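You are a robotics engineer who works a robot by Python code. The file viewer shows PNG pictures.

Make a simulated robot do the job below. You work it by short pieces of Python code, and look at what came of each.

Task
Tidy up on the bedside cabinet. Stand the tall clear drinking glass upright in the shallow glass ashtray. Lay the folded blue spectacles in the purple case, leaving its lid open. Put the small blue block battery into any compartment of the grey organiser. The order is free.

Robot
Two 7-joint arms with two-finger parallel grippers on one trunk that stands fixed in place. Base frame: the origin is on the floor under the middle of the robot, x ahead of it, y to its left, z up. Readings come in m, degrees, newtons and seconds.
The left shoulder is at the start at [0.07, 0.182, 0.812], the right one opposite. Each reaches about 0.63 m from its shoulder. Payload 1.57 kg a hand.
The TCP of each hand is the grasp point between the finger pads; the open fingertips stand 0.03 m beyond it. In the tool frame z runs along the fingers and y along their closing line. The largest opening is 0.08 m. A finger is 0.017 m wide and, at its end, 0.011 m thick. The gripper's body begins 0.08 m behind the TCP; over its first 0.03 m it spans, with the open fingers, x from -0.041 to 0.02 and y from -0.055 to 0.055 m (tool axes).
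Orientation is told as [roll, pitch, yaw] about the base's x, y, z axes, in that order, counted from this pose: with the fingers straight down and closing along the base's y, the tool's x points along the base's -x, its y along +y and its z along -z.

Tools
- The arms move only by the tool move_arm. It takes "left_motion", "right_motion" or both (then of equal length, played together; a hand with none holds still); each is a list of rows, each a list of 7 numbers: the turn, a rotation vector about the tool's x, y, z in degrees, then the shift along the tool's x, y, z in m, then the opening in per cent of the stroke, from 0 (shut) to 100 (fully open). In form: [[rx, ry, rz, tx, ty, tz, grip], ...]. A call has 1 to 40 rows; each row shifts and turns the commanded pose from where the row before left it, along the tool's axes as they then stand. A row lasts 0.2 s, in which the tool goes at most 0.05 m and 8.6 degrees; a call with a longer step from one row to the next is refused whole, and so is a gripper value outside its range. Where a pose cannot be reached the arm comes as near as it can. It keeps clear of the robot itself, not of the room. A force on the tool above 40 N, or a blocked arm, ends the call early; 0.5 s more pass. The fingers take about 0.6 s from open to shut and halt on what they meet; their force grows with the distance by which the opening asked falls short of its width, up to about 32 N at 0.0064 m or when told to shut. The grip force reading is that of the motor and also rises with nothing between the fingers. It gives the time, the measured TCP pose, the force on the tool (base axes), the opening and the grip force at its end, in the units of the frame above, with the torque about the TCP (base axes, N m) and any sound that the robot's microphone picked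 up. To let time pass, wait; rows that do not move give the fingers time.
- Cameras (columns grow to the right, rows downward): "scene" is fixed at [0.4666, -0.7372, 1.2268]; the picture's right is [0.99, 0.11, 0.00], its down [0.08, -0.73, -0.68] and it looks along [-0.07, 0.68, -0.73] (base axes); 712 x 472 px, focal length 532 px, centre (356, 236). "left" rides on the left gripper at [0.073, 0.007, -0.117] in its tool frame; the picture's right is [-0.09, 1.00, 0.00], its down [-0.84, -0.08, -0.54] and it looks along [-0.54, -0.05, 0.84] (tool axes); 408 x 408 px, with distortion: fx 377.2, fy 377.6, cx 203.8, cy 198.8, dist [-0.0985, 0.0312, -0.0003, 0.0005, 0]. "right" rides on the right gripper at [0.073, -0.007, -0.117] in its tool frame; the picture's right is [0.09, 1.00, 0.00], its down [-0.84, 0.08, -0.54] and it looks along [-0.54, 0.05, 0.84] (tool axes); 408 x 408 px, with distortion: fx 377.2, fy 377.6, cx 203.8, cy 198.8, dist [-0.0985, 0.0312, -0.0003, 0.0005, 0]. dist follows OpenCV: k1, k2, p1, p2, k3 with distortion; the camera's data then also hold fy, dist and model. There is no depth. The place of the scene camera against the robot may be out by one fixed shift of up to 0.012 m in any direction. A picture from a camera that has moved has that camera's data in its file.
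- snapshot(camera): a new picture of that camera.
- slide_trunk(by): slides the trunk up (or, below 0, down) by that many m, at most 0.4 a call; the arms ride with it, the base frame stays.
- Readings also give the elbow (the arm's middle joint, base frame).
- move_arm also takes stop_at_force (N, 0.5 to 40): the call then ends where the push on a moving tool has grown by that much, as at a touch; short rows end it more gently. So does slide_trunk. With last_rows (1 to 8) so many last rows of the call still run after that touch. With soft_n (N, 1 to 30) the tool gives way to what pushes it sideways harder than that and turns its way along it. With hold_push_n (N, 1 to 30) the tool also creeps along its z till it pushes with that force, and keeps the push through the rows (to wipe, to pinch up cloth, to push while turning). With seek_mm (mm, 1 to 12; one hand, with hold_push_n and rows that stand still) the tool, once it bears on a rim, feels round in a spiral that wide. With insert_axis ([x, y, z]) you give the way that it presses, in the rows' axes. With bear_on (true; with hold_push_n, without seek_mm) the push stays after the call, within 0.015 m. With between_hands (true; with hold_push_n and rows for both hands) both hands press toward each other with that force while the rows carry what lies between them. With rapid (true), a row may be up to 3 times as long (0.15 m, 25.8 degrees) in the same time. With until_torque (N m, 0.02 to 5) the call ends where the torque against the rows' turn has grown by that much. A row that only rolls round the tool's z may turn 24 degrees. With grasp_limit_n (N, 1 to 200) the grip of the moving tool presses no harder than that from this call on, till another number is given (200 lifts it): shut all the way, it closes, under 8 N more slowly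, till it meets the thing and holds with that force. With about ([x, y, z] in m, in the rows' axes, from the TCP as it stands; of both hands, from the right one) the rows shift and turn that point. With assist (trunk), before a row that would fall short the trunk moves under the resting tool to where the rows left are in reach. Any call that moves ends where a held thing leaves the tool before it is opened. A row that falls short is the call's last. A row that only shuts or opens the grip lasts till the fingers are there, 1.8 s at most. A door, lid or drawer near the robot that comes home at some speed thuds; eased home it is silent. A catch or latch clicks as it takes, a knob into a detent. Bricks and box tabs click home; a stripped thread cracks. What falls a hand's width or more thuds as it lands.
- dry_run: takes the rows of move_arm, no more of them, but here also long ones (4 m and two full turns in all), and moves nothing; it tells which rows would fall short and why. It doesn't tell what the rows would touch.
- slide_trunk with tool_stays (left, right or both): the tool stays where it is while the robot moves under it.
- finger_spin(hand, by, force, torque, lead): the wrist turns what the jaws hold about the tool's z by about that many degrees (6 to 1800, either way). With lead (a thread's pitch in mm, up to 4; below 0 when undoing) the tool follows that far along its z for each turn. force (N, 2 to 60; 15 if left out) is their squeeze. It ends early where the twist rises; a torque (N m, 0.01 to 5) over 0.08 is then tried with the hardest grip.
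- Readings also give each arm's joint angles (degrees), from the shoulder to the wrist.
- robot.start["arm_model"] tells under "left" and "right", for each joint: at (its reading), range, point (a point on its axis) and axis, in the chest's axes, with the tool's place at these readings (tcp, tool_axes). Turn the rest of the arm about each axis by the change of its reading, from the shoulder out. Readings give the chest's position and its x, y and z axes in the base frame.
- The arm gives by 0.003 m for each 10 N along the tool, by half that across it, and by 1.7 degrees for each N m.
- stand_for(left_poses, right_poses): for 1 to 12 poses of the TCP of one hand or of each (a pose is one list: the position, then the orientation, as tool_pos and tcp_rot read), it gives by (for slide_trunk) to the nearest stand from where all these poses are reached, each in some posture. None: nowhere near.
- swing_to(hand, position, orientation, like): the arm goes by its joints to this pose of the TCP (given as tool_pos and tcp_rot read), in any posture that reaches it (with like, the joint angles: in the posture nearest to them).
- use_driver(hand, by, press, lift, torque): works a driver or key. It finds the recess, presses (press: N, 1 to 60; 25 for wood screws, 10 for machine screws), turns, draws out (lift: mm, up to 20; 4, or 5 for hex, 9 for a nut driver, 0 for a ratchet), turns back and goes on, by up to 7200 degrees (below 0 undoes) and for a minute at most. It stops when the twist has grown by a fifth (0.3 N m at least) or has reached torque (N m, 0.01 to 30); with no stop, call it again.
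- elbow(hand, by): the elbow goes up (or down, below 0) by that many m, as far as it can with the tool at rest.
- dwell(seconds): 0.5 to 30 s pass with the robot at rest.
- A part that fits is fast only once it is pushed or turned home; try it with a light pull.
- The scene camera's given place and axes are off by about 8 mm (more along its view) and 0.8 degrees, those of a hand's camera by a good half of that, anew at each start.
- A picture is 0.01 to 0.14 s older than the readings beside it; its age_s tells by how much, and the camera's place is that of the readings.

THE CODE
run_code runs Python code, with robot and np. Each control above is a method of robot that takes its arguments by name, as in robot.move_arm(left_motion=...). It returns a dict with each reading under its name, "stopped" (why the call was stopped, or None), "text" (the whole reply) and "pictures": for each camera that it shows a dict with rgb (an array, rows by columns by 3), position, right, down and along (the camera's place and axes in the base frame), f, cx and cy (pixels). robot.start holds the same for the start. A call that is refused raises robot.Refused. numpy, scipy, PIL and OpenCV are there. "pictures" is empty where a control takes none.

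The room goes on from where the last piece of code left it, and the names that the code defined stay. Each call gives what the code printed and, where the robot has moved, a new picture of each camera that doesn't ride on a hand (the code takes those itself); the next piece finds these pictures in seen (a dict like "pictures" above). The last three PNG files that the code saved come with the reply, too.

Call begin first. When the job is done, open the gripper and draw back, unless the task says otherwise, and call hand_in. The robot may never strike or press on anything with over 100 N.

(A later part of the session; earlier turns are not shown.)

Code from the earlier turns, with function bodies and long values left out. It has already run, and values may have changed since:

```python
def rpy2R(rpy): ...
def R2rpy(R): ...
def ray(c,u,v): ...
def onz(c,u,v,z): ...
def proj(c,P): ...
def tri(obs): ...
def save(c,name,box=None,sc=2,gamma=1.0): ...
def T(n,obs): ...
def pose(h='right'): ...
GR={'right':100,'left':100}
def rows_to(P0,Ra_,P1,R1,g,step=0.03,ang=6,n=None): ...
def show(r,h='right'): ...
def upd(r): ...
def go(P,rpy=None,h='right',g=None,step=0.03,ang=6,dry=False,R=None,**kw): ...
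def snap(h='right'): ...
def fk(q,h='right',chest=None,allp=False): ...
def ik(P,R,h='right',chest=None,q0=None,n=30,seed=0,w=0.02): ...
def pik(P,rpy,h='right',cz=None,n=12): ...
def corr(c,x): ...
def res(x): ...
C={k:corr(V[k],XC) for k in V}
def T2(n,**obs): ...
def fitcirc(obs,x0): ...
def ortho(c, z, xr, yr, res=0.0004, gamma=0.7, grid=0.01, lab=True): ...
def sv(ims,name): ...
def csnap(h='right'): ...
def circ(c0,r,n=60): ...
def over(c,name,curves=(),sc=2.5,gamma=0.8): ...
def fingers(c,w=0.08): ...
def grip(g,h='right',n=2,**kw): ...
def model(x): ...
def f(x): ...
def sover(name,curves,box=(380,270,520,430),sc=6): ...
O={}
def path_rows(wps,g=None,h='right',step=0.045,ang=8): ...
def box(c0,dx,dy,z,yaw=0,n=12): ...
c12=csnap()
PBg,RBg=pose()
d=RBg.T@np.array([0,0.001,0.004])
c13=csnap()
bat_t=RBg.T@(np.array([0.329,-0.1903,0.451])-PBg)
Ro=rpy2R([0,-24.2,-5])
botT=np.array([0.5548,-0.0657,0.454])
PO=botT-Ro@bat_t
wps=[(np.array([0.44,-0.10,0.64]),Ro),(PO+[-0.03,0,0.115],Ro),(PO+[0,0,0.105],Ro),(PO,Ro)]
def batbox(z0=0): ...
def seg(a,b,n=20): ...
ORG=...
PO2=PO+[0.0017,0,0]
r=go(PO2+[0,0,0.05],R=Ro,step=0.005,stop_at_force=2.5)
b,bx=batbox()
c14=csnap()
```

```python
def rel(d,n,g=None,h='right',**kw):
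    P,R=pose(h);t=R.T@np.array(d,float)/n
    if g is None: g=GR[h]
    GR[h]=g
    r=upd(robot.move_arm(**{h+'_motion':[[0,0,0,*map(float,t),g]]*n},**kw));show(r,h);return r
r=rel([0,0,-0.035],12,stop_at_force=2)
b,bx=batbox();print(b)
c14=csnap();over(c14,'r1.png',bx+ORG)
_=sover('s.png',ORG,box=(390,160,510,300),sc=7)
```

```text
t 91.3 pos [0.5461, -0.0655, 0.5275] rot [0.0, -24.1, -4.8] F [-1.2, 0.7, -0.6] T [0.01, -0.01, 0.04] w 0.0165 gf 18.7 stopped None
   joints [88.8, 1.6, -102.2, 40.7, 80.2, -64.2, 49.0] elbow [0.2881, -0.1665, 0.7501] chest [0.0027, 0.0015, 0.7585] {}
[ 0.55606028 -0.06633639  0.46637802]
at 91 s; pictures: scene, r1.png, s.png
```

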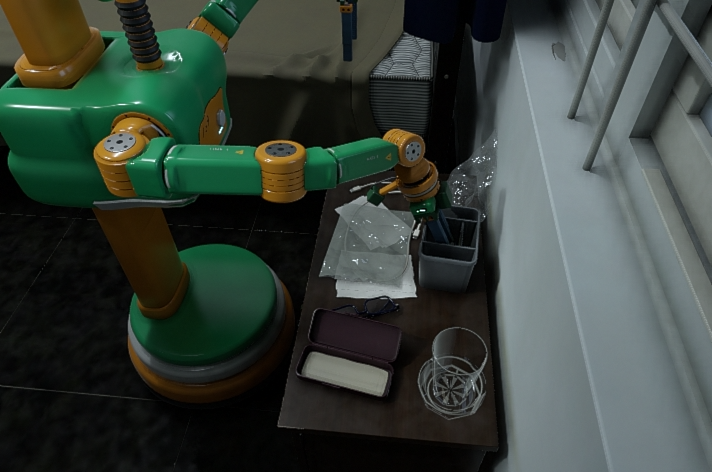

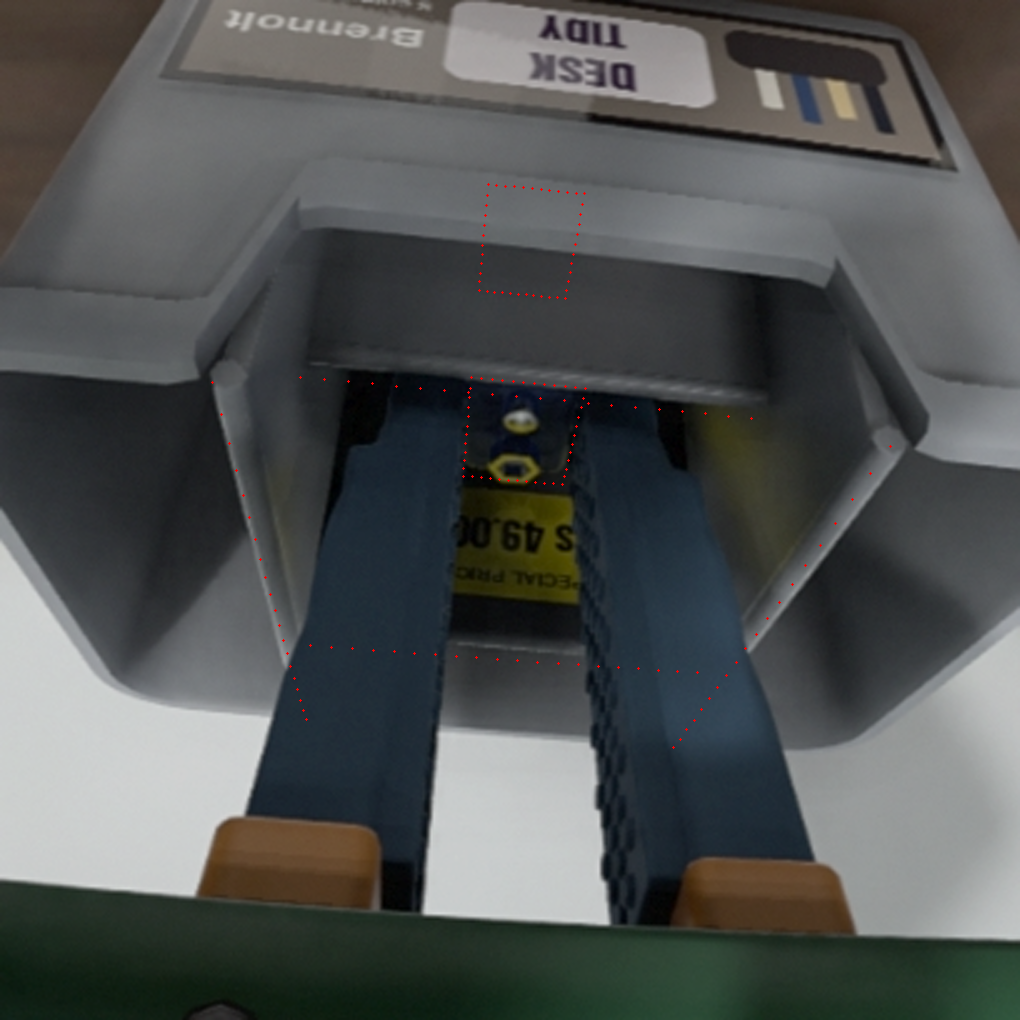

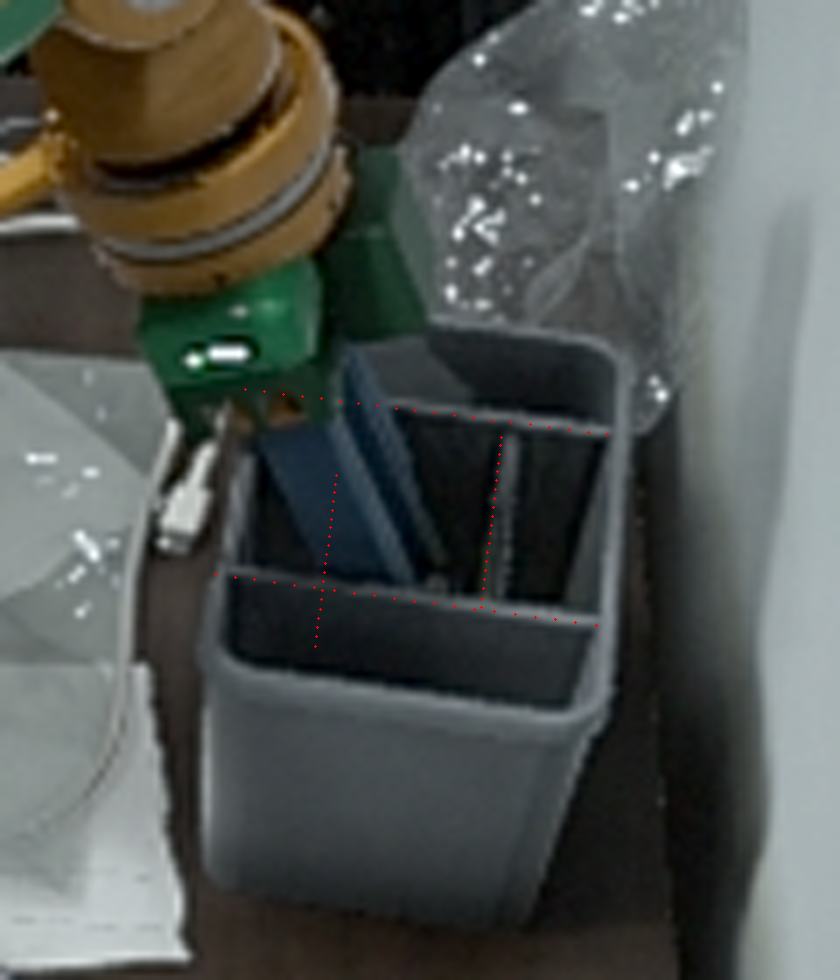

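```python
r=rel([0.001,0,-0.014],14,stop_at_force=1.8)
r=upd(robot.dwell(seconds=0.6));print(r.get('right_mean force'))
b,bx=batbox();print(b)
c15=csnap();over(c15,'r1.png',ORG)
_=sover('s.png',ORG,box=(390,160,510,300),sc=7)
```

```text
t 94.4 pos [0.5475, -0.0635, 0.5151] rot [-0.1, -24.1, -4.9] F [-0.1, -1.1, 0.1] T [-0.02, -0.04, -0.01] w 0.0165 gf 18.7 stopped None
   joints [86.5, -0.5, -102.0, 36.2, 79.8, -62.5, 47.1] elbow [0.2854, -0.1601, 0.7369] chest [0.0025, 0.0015, 0.7585] {}
[-0.25, -0.07, 0.42]
[ 0.55734984 -0.06425789  0.4539781 ]
at 95 s; pictures: scene, r1.png, s.png
```

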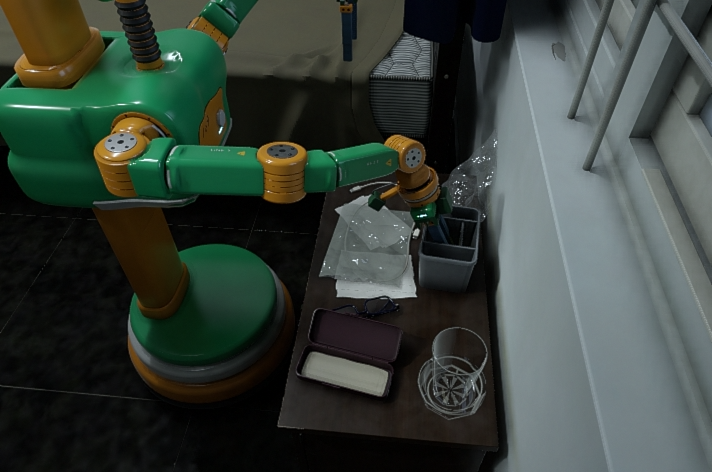

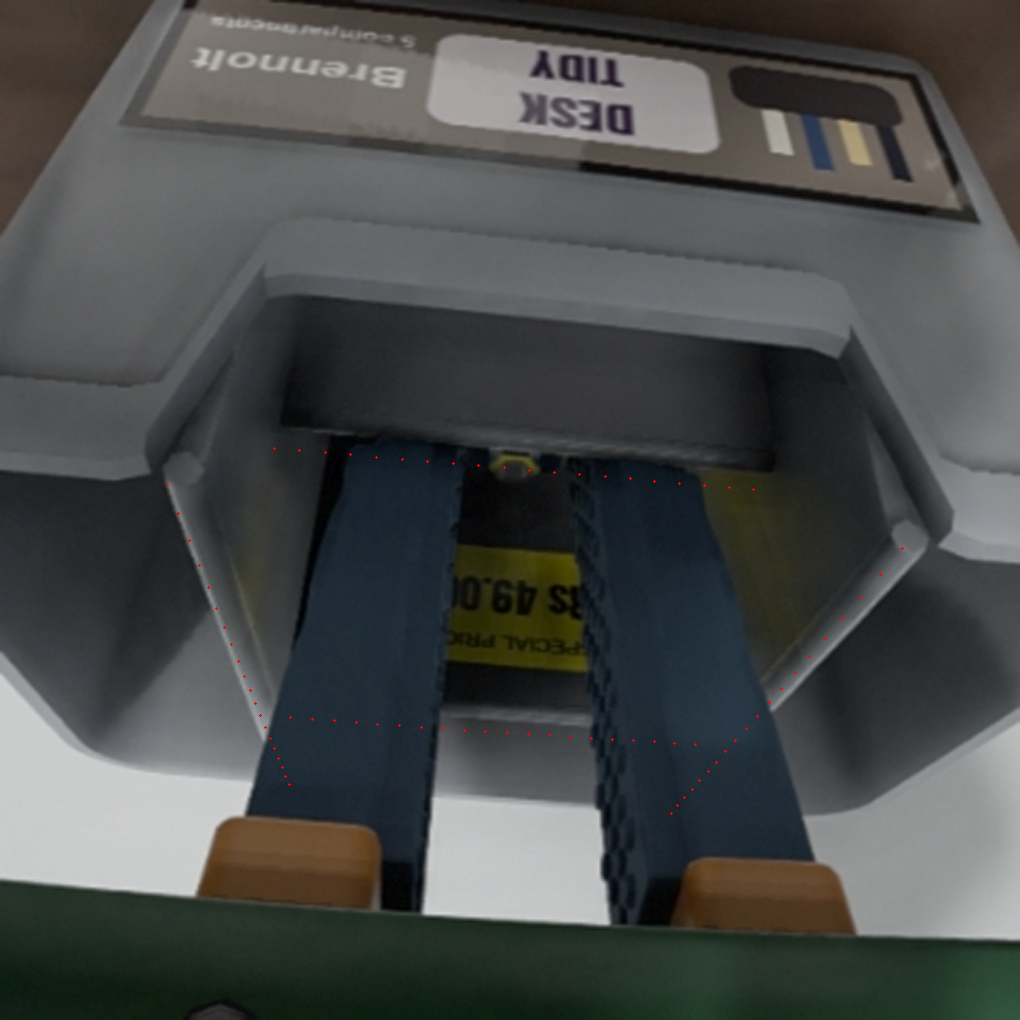

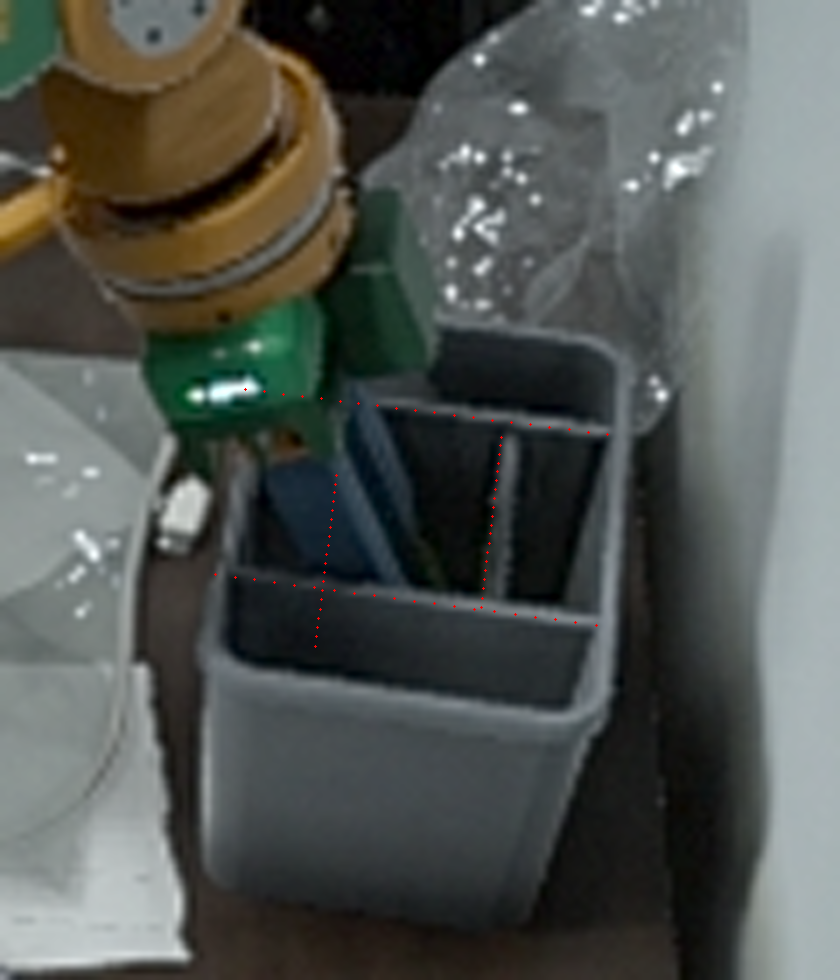

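```python
r=grip(30,n=4);print(r.get('right_mean force'))
P,R=pose()
r=rel(-0.02*R[:,2]+[0,0,0.01],8,stop_at_force=2.5)
c16=csnap();over(c16,'r1.png',gamma=0.6)
r=rel(-0.03*R[:,2]+[0,0,0.06],12,stop_at_force=2.5)
c17=csnap();over(c17,'r2.png',ORG,gamma=0.6)
_=sover('s.png',ORG,box=(390,160,510,300),sc=7)
```

```text
t 96.1 pos [0.547, -0.0638, 0.5147] rot [-0.2, -24.1, -4.9] F [0.1, 0.5, 0.7] T [0.02, 0.03, -0.01] w 0.0235 gf 0.0 stopped None
   joints [86.5, -0.3, -102.1, 36.7, 79.7, -62.6, 47.4] elbow [0.2849, -0.1572, 0.7383] chest [0.0026, 0.0016, 0.7585] {}
[-0.05, -0.09, 0.14]
t 98.1 pos [0.5393, -0.0634, 0.5433] rot [-0.1, -24.1, -4.9] F [0.1, -0.4, 0.3] T [0.01, 0.0, -0.02] w 0.0235 gf 0.0 stopped None
   joints [94.1, 3.6, -107.2, 47.4, 85.2, -64.7, 52.8] elbow [0.2883, -0.1729, 0.7657] chest [0.0019, 0.0022, 0.7542] {}
t 102.2 pos [0.5265, -0.0618, 0.6307] rot [-0.1, -24.1, -4.9] F [0.1, 0.0, 0.5] T [0.0, -0.04, -0.01] w 0.0235 gf 0.1 stopped None
   joints [105.5, 6.4, -100.9, 53.0, 88.7, -76.9, 52.2] elbow [0.2875, -0.1834, 0.8085] chest [0.0019, 0.0022, 0.7542] {}
at 102 s; pictures: scene, r1.png, r2.png, s.png
```

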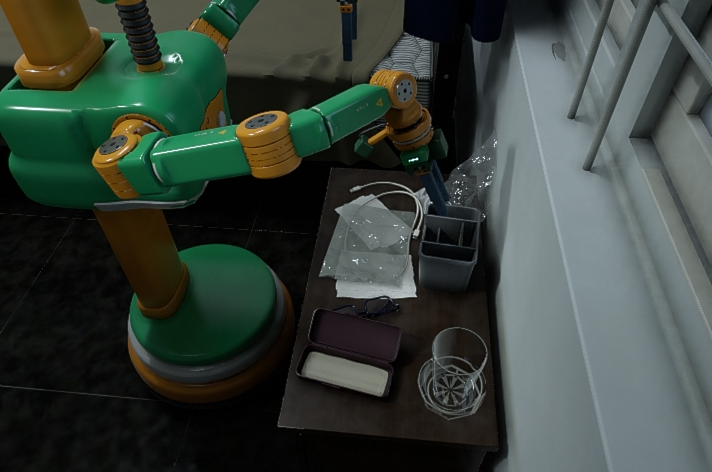

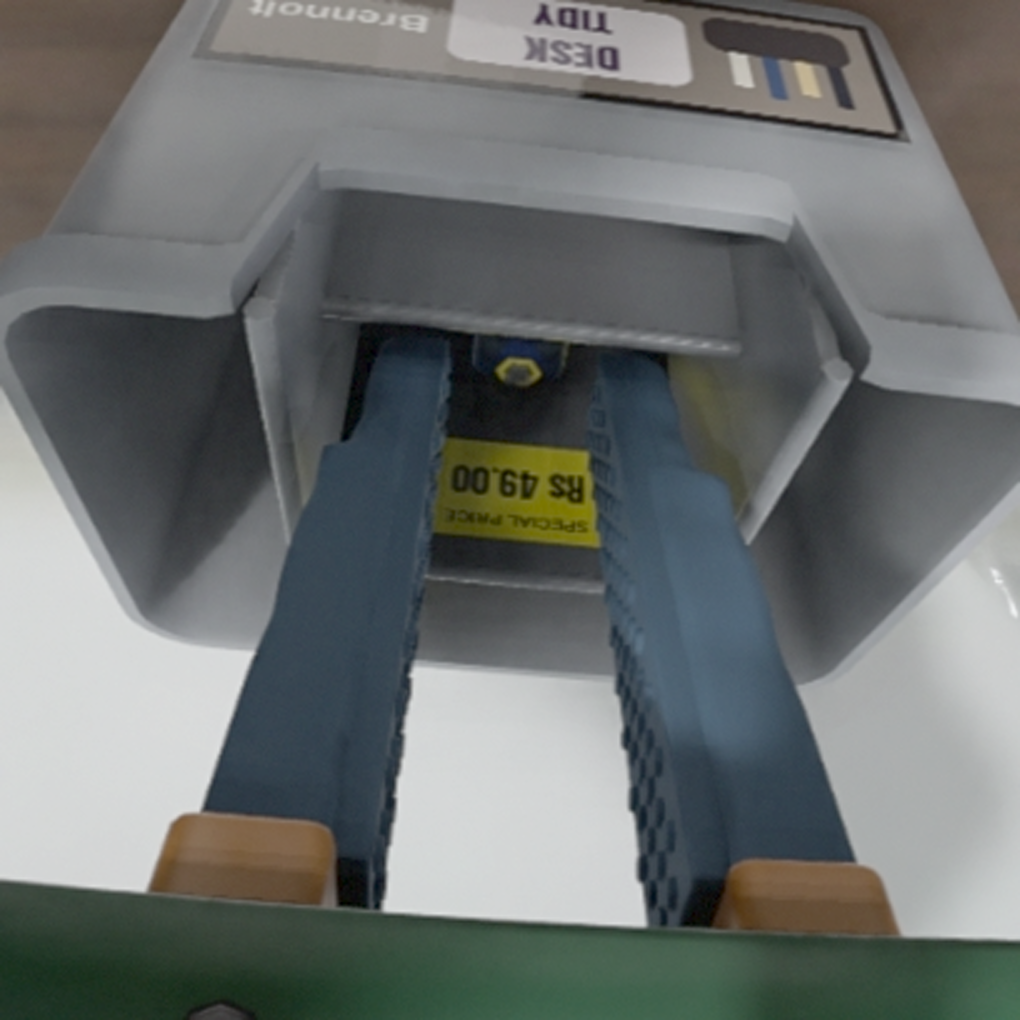

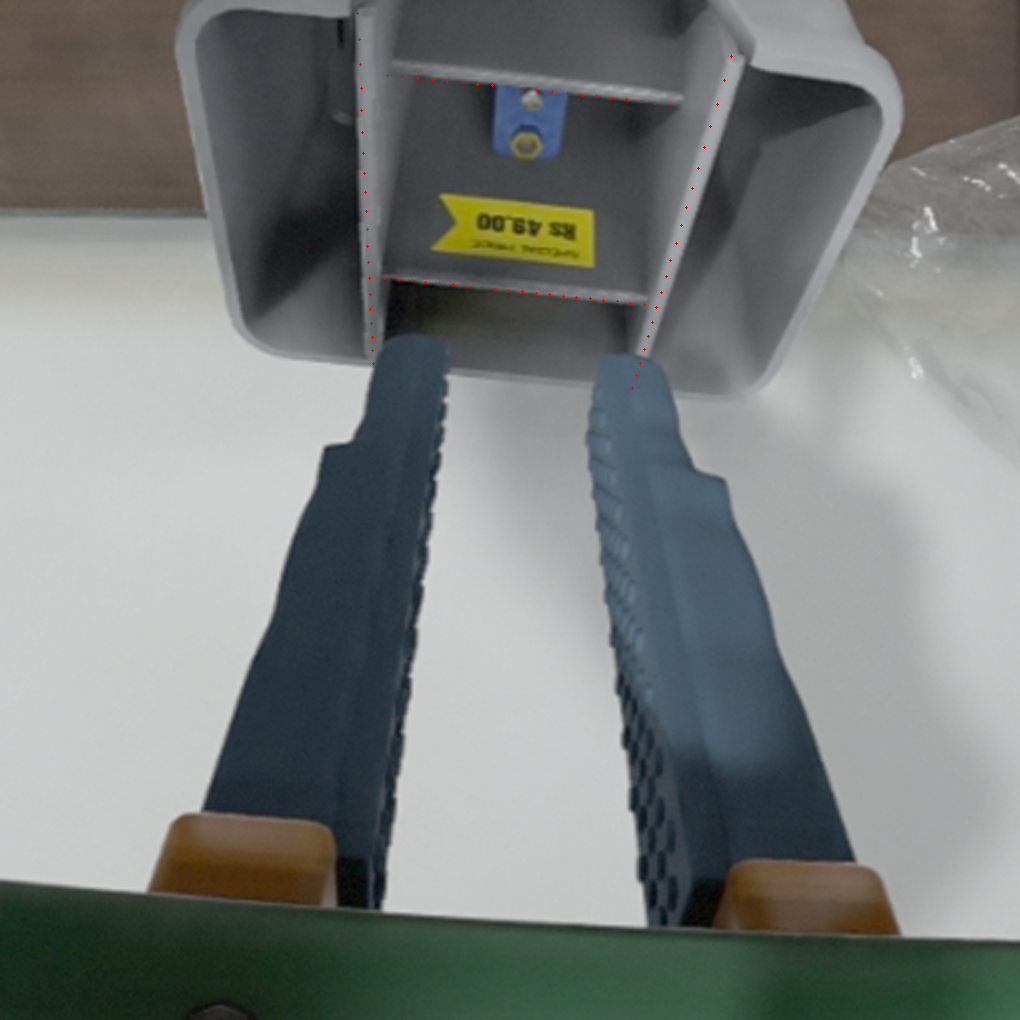

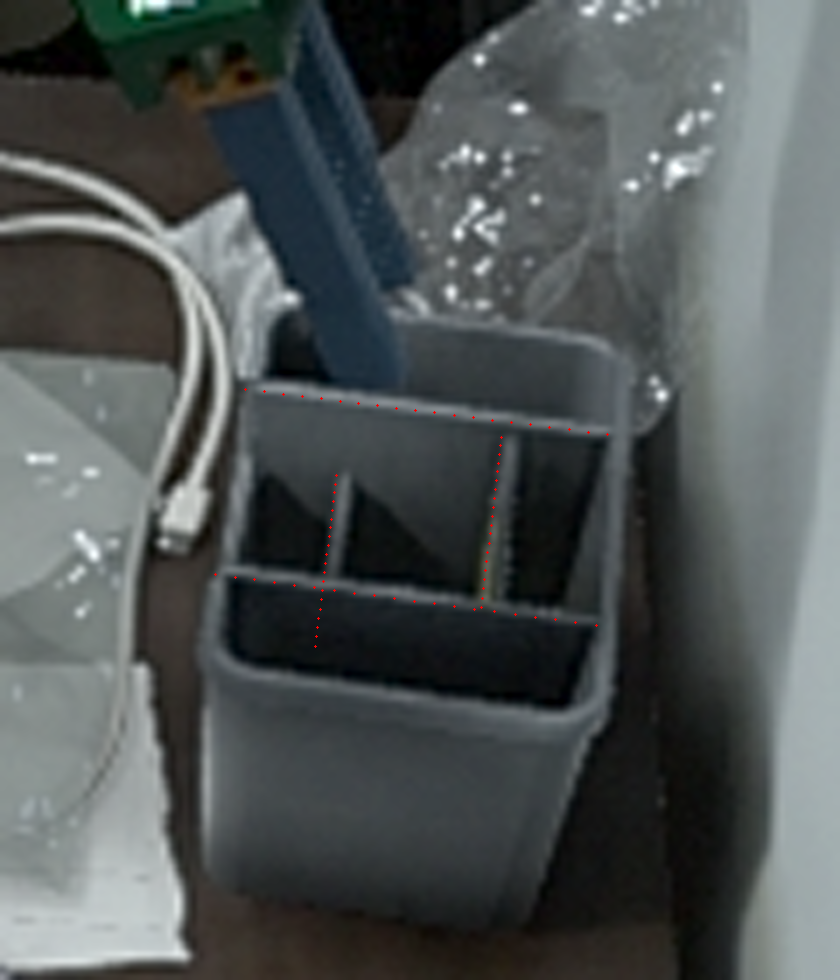

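```python
r=go([0.45,-0.13,0.63],[0,-10,5],g=100)
r=go([0.425,-0.188,0.56],[0,0,21],step=0.02)
C['o']=csnap();over(C['o'],'r1.png',gamma=0.65)
r=go([0.39,-0.31,0.57],[0,0,-10],step=0.02)
C['p']=csnap();over(C['p'],'r2.png',gamma=0.65)
```

```text
t 103.6 pos [0.4503, -0.1314, 0.6293] rot [0.0, -10.1, 4.9] F [0.6, -0.4, -0.2] T [0.0, 0.0, -0.01] w 0.08 gf 0.1 stopped None
   joints [107.9, 29.7, -98.1, 79.0, 97.8, -86.4, 43.6] elbow [0.2615, -0.2701, 0.8188] chest [0.0033, 0.0011, 0.7591] {}
t 105.2 pos [0.4249, -0.1894, 0.56] rot [-0.2, -0.1, 21.1] F [1.0, -0.5, -0.4] T [0.0, 0.0, -0.01] w 0.08 gf 0.1 stopped None
   joints [98.3, 38.5, -100.3, 79.4, 97.1, -86.0, 18.9] elbow [0.2535, -0.3009, 0.7833] chest [0.0032, 0.0008, 0.7591] {}
t 108.0 pos [0.3906, -0.3075, 0.57] rot [0.0, 0.3, -9.9] F [-0.5, -0.2, -1.2] T [0.0, -0.01, 0.01] w 0.08 gf 0.0 stopped None
   joints [102.5, 60.6, -102.5, 82.9, 96.3, -89.3, 31.6] elbow [0.1948, -0.3635, 0.7803] chest [0.0024, -0.0002, 0.7591] {}
at 108 s; pictures: scene, r1.png, r2.png
```

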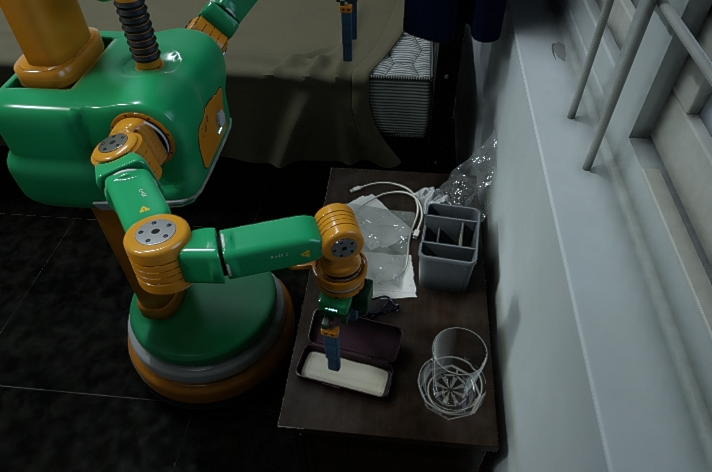

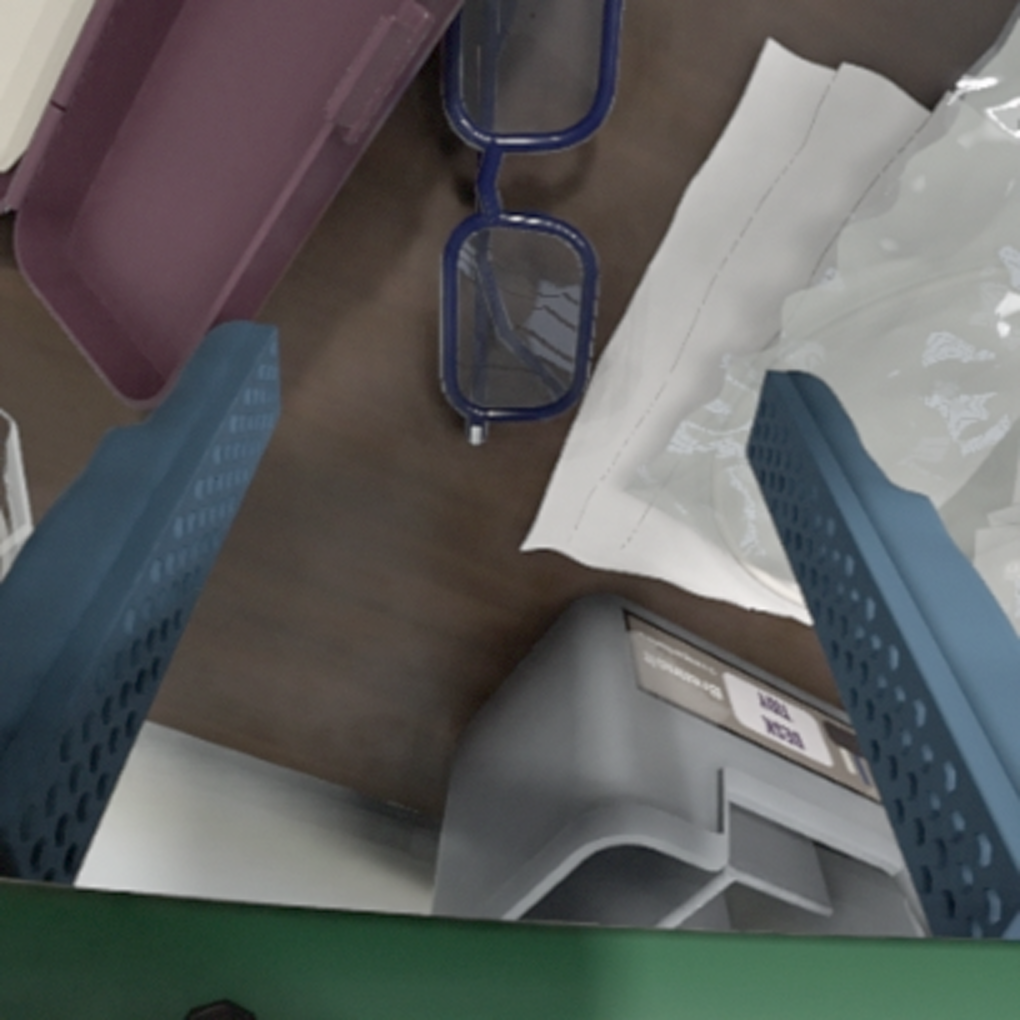

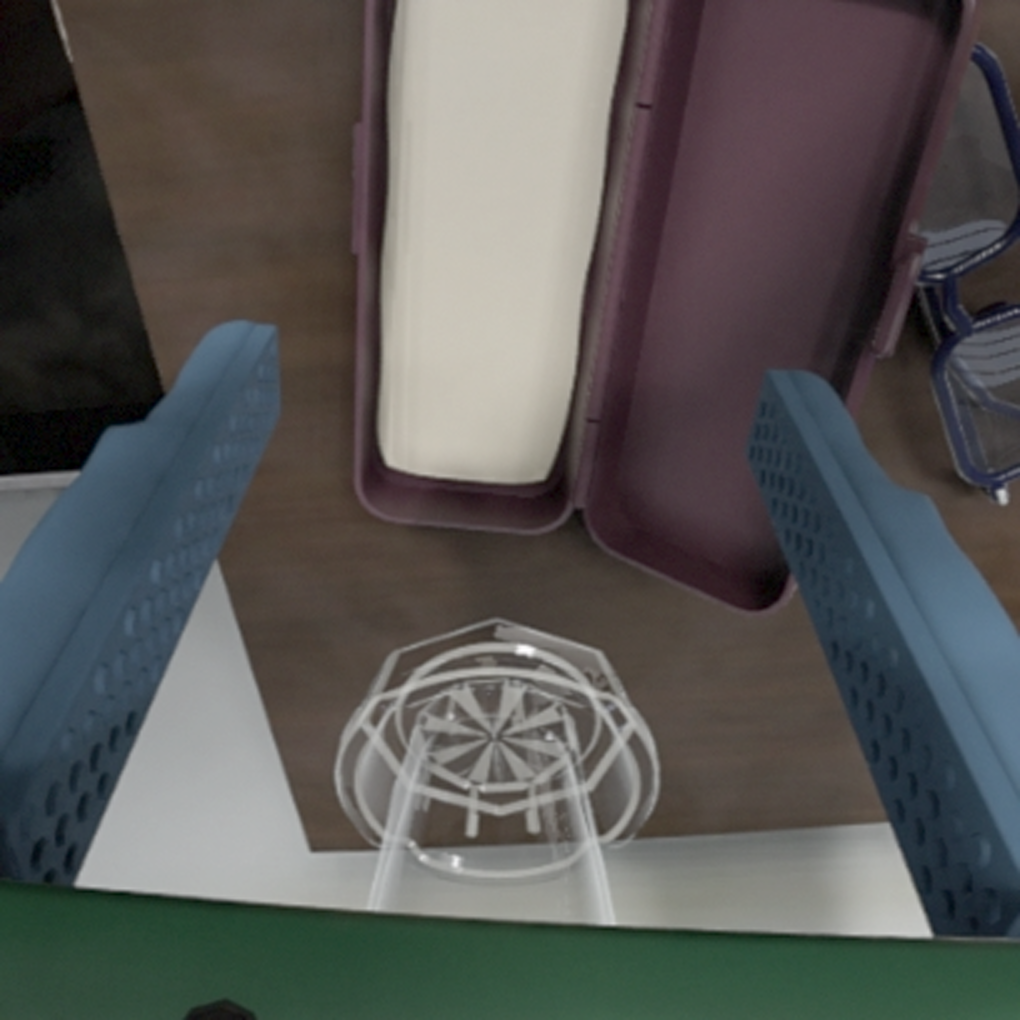

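```python
r=go([0.385,-0.33,0.57],[0,0,75],dry=True)
r=go([0.385,-0.33,0.57],[0,0,75])
C['q']=csnap();over(C['q'],'r1.png',gamma=0.65)
r=go([0.34,-0.305,0.57],[0,0,-10])
C['r']=csnap();over(C['r'],'r2.png',gamma=0.65)
```

```text
every row is in reach
t 111.4 pos [0.3836, -0.3292, 0.5678] rot [0.1, -0.1, 75.0] F [0.7, 0.4, -0.7] T [0.02, 0.01, -0.01] w 0.08 gf 0.0 stopped None
   joints [101.7, 64.1, -100.6, 81.5, 95.2, -90.5, -58.1] elbow [0.1856, -0.3688, 0.7769] chest [0.0024, -0.001, 0.7555] {}
t 114.9 pos [0.3415, -0.3053, 0.5715] rot [0.1, -0.2, -10.1] F [-0.2, -0.2, 0.4] T [0.03, 0.0, 0.0] w 0.08 gf 0.1 stopped None
   joints [101.8, 73.4, -98.7, 102.8, 93.8, -91.6, 39.3] elbow [0.1527, -0.384, 0.774] chest [0.0018, -0.0004, 0.7595] {}
at 115 s; pictures: scene, r1.png, r2.png
```

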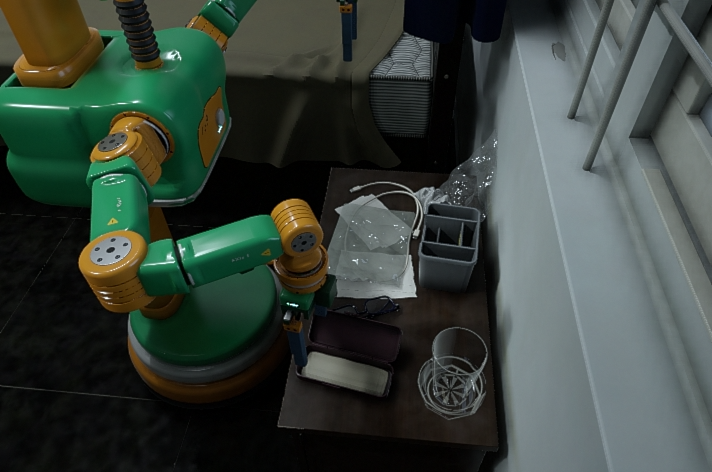

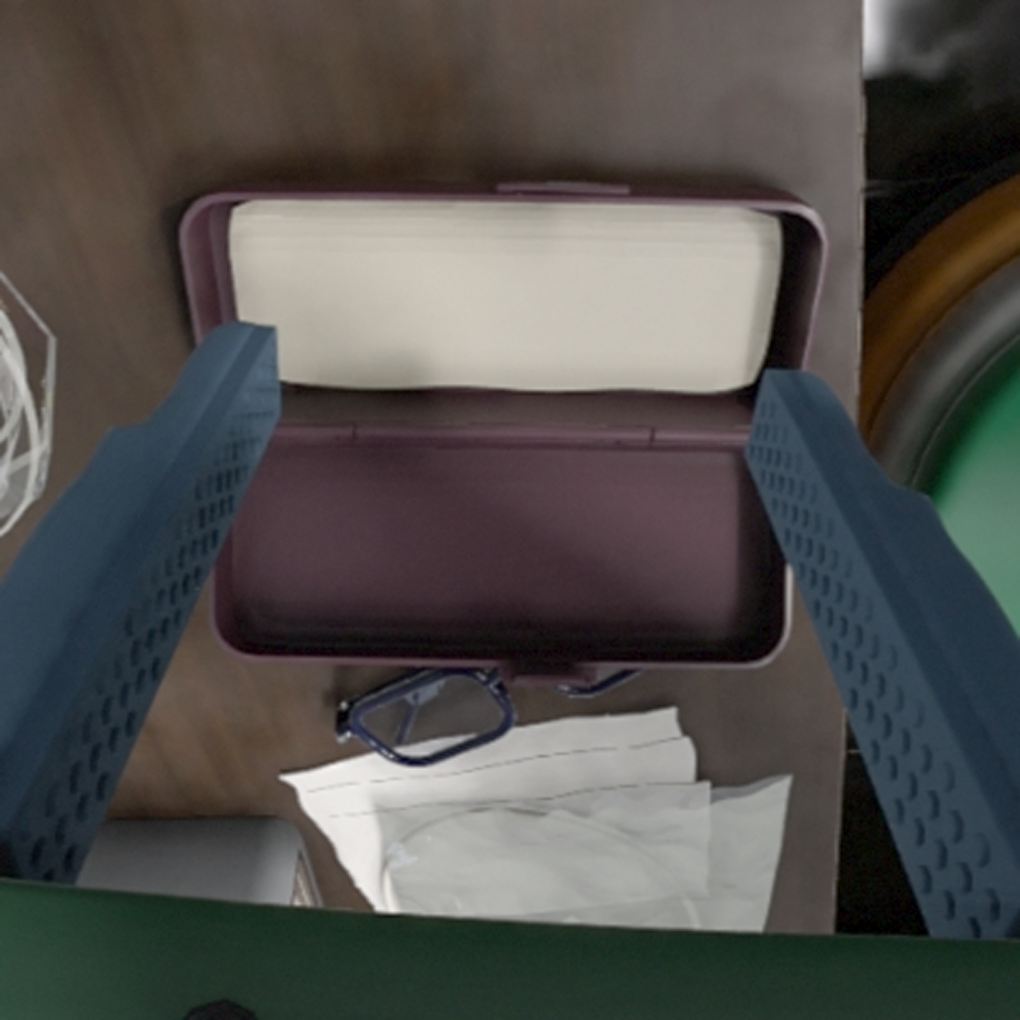

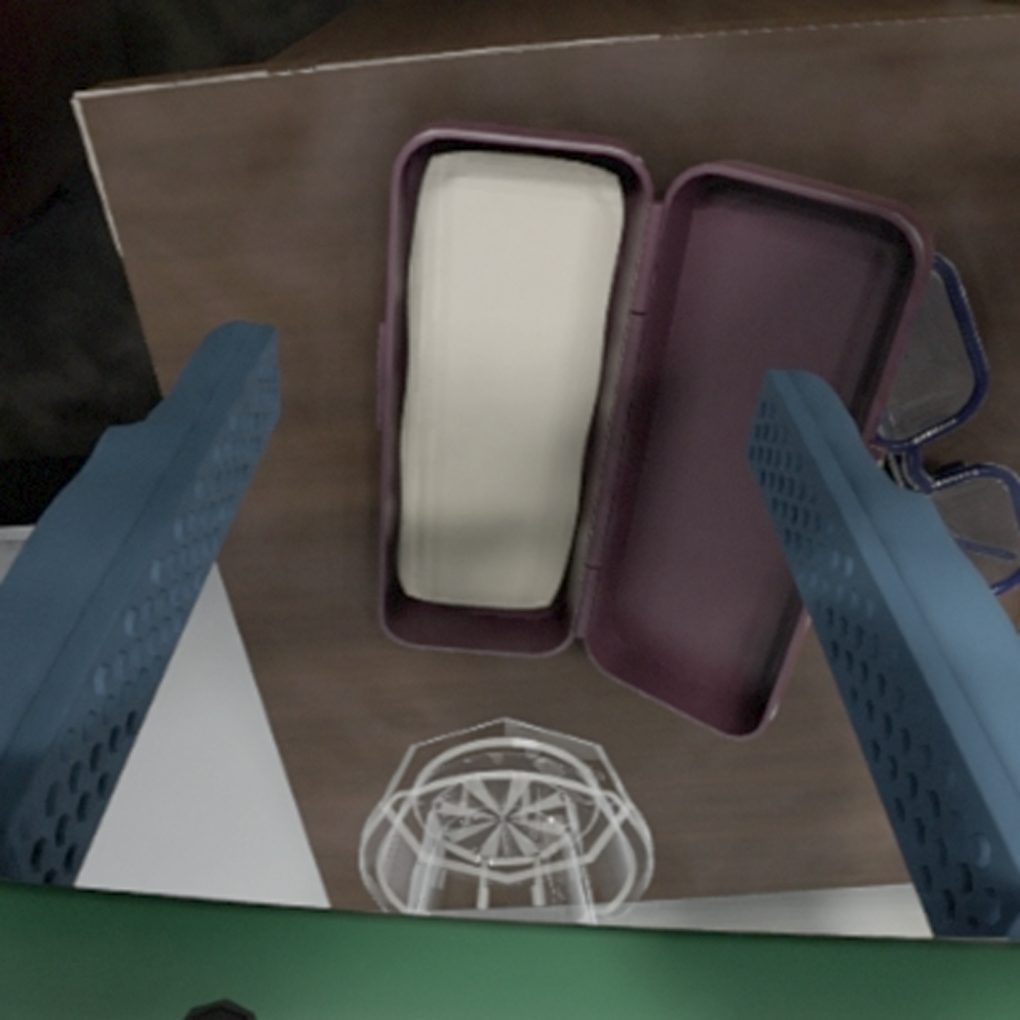

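```python
def T25(n,**obs):
    P,e=tri([(C[k],u/2.5,v/2.5) for k,(u,v) in obs.items()]);print(n,np.round(P,4),np.round(e,1).tolist());return P
T25('hinge near',q=(653,434),r=(637,313),p=(644,105),g=(502,178))
T25('hinge far',q=(354,432),r=(592,568),p=(592,420),o=(60,106))
T25('catch near',q=(629,190),r=(383,323),p=(358,124))
T25('catch far',q=(498,187),r=(380,428),p=(354,253))
T25('cloth far -y corner',q=(233,208),r=(406,593),p=(385,466),g=(103,188))
T25('bridge',o=(486,178),n=(858,308),i=(452,553),f=(455,532),p=(948,308),c=(277,266))
T25('spec hinge',o=(478,435),i=(714,511),p=(1000,496),f=(511,665),q=(343,737))
sv([ortho(C[k],0.474,(0.30,0.48),(-0.37,-0.25),res=0.0003) for k in 'qrp'],'o1.png')
sv([ortho(C[k],0.456,(0.30,0.48),(-0.37,-0.25),res=0.0003) for k in 'qrp'],'o2.png')
sv([ortho(C[k],0.471,(0.33,0.49),(-0.25,-0.14),res=0.0003) for k in 'oniq'],'o3.png')
```

```text
hinge near [ 0.3582 -0.2795  0.4732] [[0.9, -0.3], [-0.4, -0.5], [1.4, 0.9], [-0.9, -0.0]]
hinge far [ 0.4347 -0.2928  0.472 ] [[0.5, -1.1], [0.1, -1.2], [2.1, 1.4], [-2.1, -0.1]]
catch near [ 0.3577 -0.3419  0.4692] [[0.8, -0.7], [-0.6, 0.2], [1.3, 0.6]]
catch far [ 0.387  -0.3474  0.469 ] [[0.9, -0.7], [-0.7, 0.0], [1.4, 0.9]]
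cloth far -y corner [ 0.452  -0.3508  0.4574] [[1.4, -0.9], [-0.3, 0.1], [1.6, 0.8], [-0.9, -0.3]]
Traceback (most recent call last):
  File "code43", line 9, in <module>
    T25('bridge',o=(486,178),n=(858,308),i=(452,553),f=(455,532),p=(948,308),c=(277,266))
    ~~~^^^^^^^^^^^^^^^^^^^^^^^^^^^^^^^^^^^^^^^^^^^^^^^^^^^^^^^^^^^^^^^^^^^^^^^^^^^^^^^^^^
TypeError: T25() got multiple values for argument 'n'
at 115 s; pictures: none, as the robot has not moved
```

```python
def T25(nm,**obs):
    P,e=tri([(C[k],u/2.5,v/2.5) for k,(u,v) in obs.items()]);print(nm,np.round(P,4),np.round(e,1).tolist());return P
T25('bridge',o=(486,178),n=(858,308),i=(452,553),f=(455,532),p=(948,308),c=(277,266))
T25('spec hinge',o=(478,435),i=(714,511),p=(1000,496),f=(511,665),q=(343,737))
sv([ortho(C[k],0.473,(0.30,0.48),(-0.37,-0.25),res=0.0003) for k in 'qrp'],'o1.png')
sv([ortho(C[k],0.456,(0.30,0.48),(-0.37,-0.25),res=0.0003) for k in 'qrp'],'o2.png')
sv([ortho(C[k],0.471,(0.33,0.49),(-0.25,-0.14),res=0.0003) for k in 'oniq'],'o3.png')
```

```text
bridge [ 0.4099 -0.204   0.471 ] [[-0.8, 1.2], [-2.6, 0.9], [1.8, -2.3], [-2.6, -0.9], [3.4, 0.1], [-0.0, 0.5]]
spec hinge [ 0.4687 -0.1788  0.4679] [[-1.7, -0.9], [1.5, -0.3], [2.3, 0.7], [-0.4, 0.2], [1.3, -1.0]]
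at 115 s; pictures: o1.png, o2.png, o3.png
```

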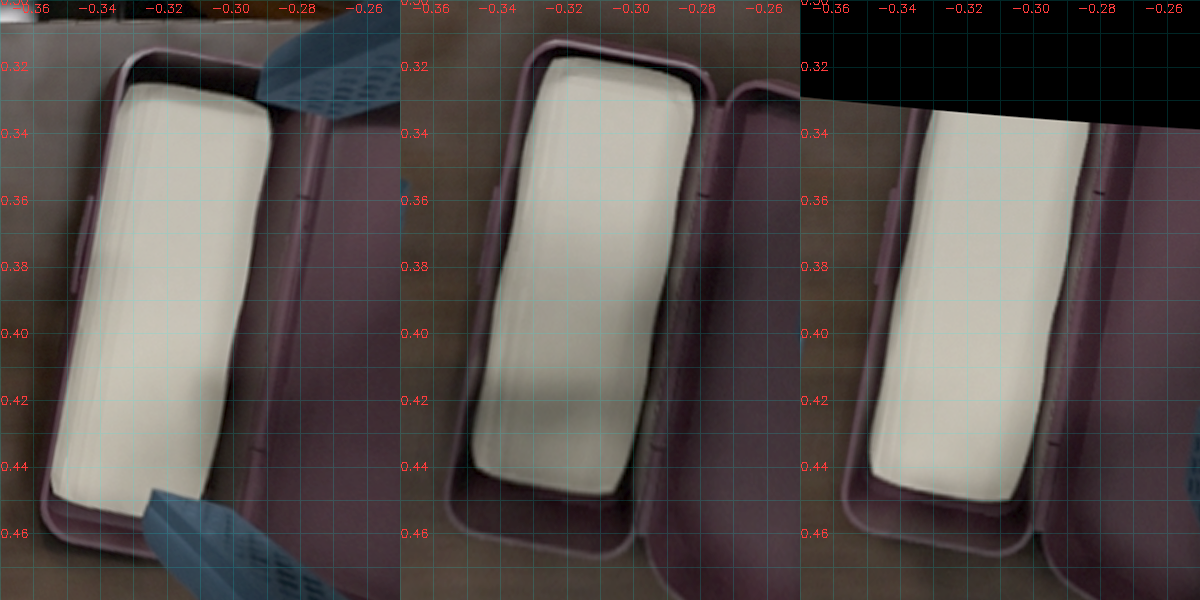

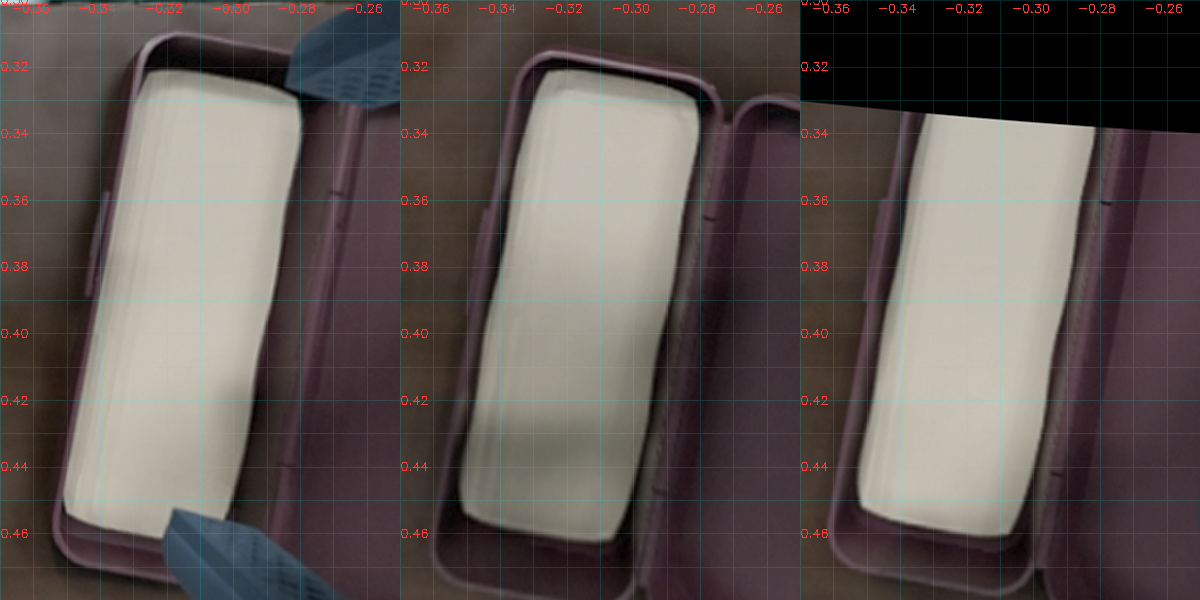

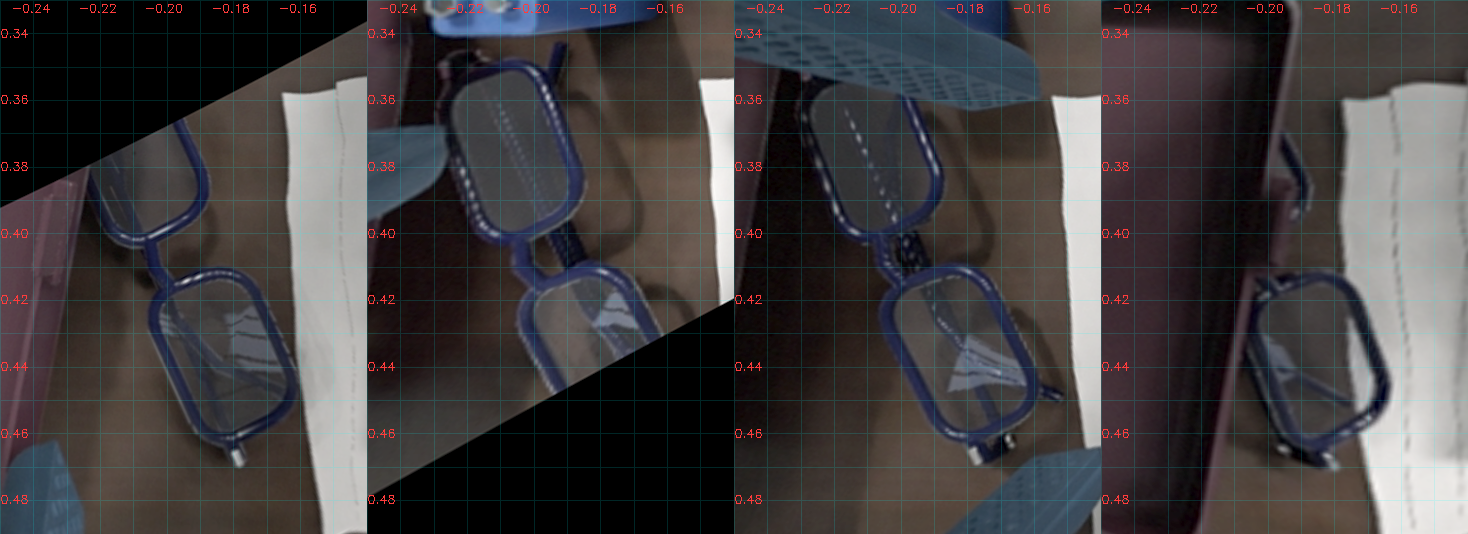

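```python
Rs=rpy2R([0,0,23]);LC=np.array([0.4365,-0.183,0.469])
r=go([0.42,-0.20,0.59],R=Rs,g=60)
r=go([LC[0],LC[1],0.525],R=Rs,step=0.015)
def rrect(c0,dx,dy,z,yaw,rad=0.011,n=48):
    a=np.array([np.cos(np.radians(yaw)),np.sin(np.radians(yaw))]);b=np.array([-a[1],a[0]]);Q=[]
    for (i,j,t0) in ((1,1,0),(-1,1,90),(-1,-1,180),(1,-1,270)):
        for t in np.radians(np.linspace(t0,t0+90,7)):
            Q.append(np.array(c0[:2])+a*(i*(dx/2-rad)+rad*np.cos(t))+b*(j*(dy/2-rad)+rad*np.sin(t)))
    Q=np.array(Q+Q[:1]);out=[]
    for i in range(len(Q)-1): out+=list(np.linspace(Q[i],Q[i+1],max(1,int(np.linalg.norm(Q[i+1]-Q[i])/0.003)),endpoint=False))
    out=np.array(out);return np.c_[out,np.full(len(out),z)]
c18=csnap();over(c18,'r1.png',[rrect(LC,0.052,0.035,0.469,23)]+fingers(c18,0.048),gamma=0.65)
```

```text
t 117.1 pos [0.4203, -0.2008, 0.5894] rot [0.0, 0.0, 23.0] F [-0.2, 0.4, 0.4] T [-0.02, -0.01, 0.03] w 0.048 gf 0.0 stopped None
   joints [103.2, 40.7, -99.6, 79.8, 100.0, -90.8, 15.3] elbow [0.2486, -0.3091, 0.7942] chest [0.0015, -0.0002, 0.7558] {}
t 118.6 pos [0.4366, -0.1832, 0.5242] rot [0.0, 0.2, 23.0] F [0.6, 0.1, -0.4] T [0.01, -0.05, -0.04] w 0.048 gf 0.1 stopped None
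   joints [95.1, 33.7, -105.4, 72.3, 97.9, -79.4, 14.2] elbow [0.262, -0.2853, 0.7697] chest [0.0023, 0.0015, 0.7575] {}
at 119 s; pictures: scene, r1.png
```

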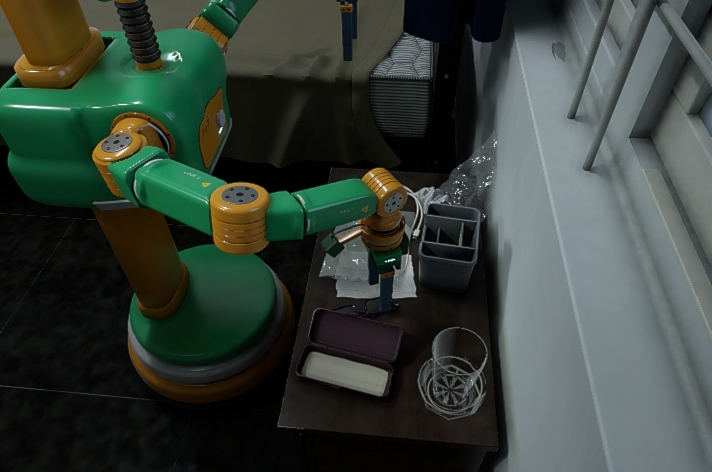

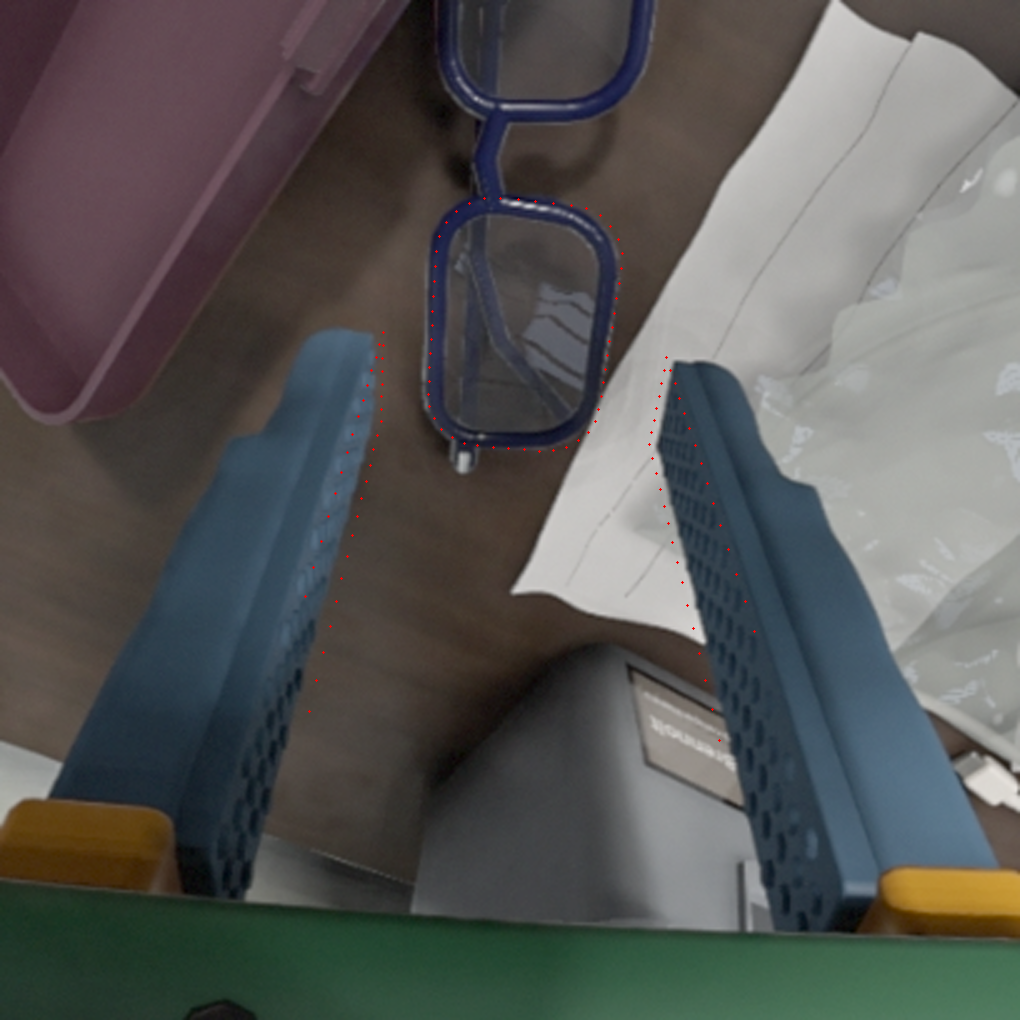

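```python
P,R=pose();av=np.array([np.cos(np.radians(23)),np.sin(np.radians(23)),0])
r=rel(-0.0008*R[:,1]-0.002*av+[0,0,0.491-P[2]],8,stop_at_force=2.5)
c19=csnap();over(c19,'r1.png',[rrect(LC,0.052,0.035,0.469,23)]+fingers(c19,0.048),gamma=0.65)
_=sover('s.png',fingers(c19,0.048),box=(300,260,430,380),sc=7)
```

```text
t 120.5 pos [0.4353, -0.1845, 0.4919] rot [0.0, 0.1, 23.1] F [0.0, 0.1, 0.3] T [0.0, -0.01, -0.05] w 0.048 gf 0.0 stopped None
   joints [90.3, 33.3, -106.0, 70.9, 95.4, -75.1, 13.8] elbow [0.2634, -0.2849, 0.7515] chest [0.0025, 0.0015, 0.7572] {}
at 121 s; pictures: scene, r1.png, s.png
```

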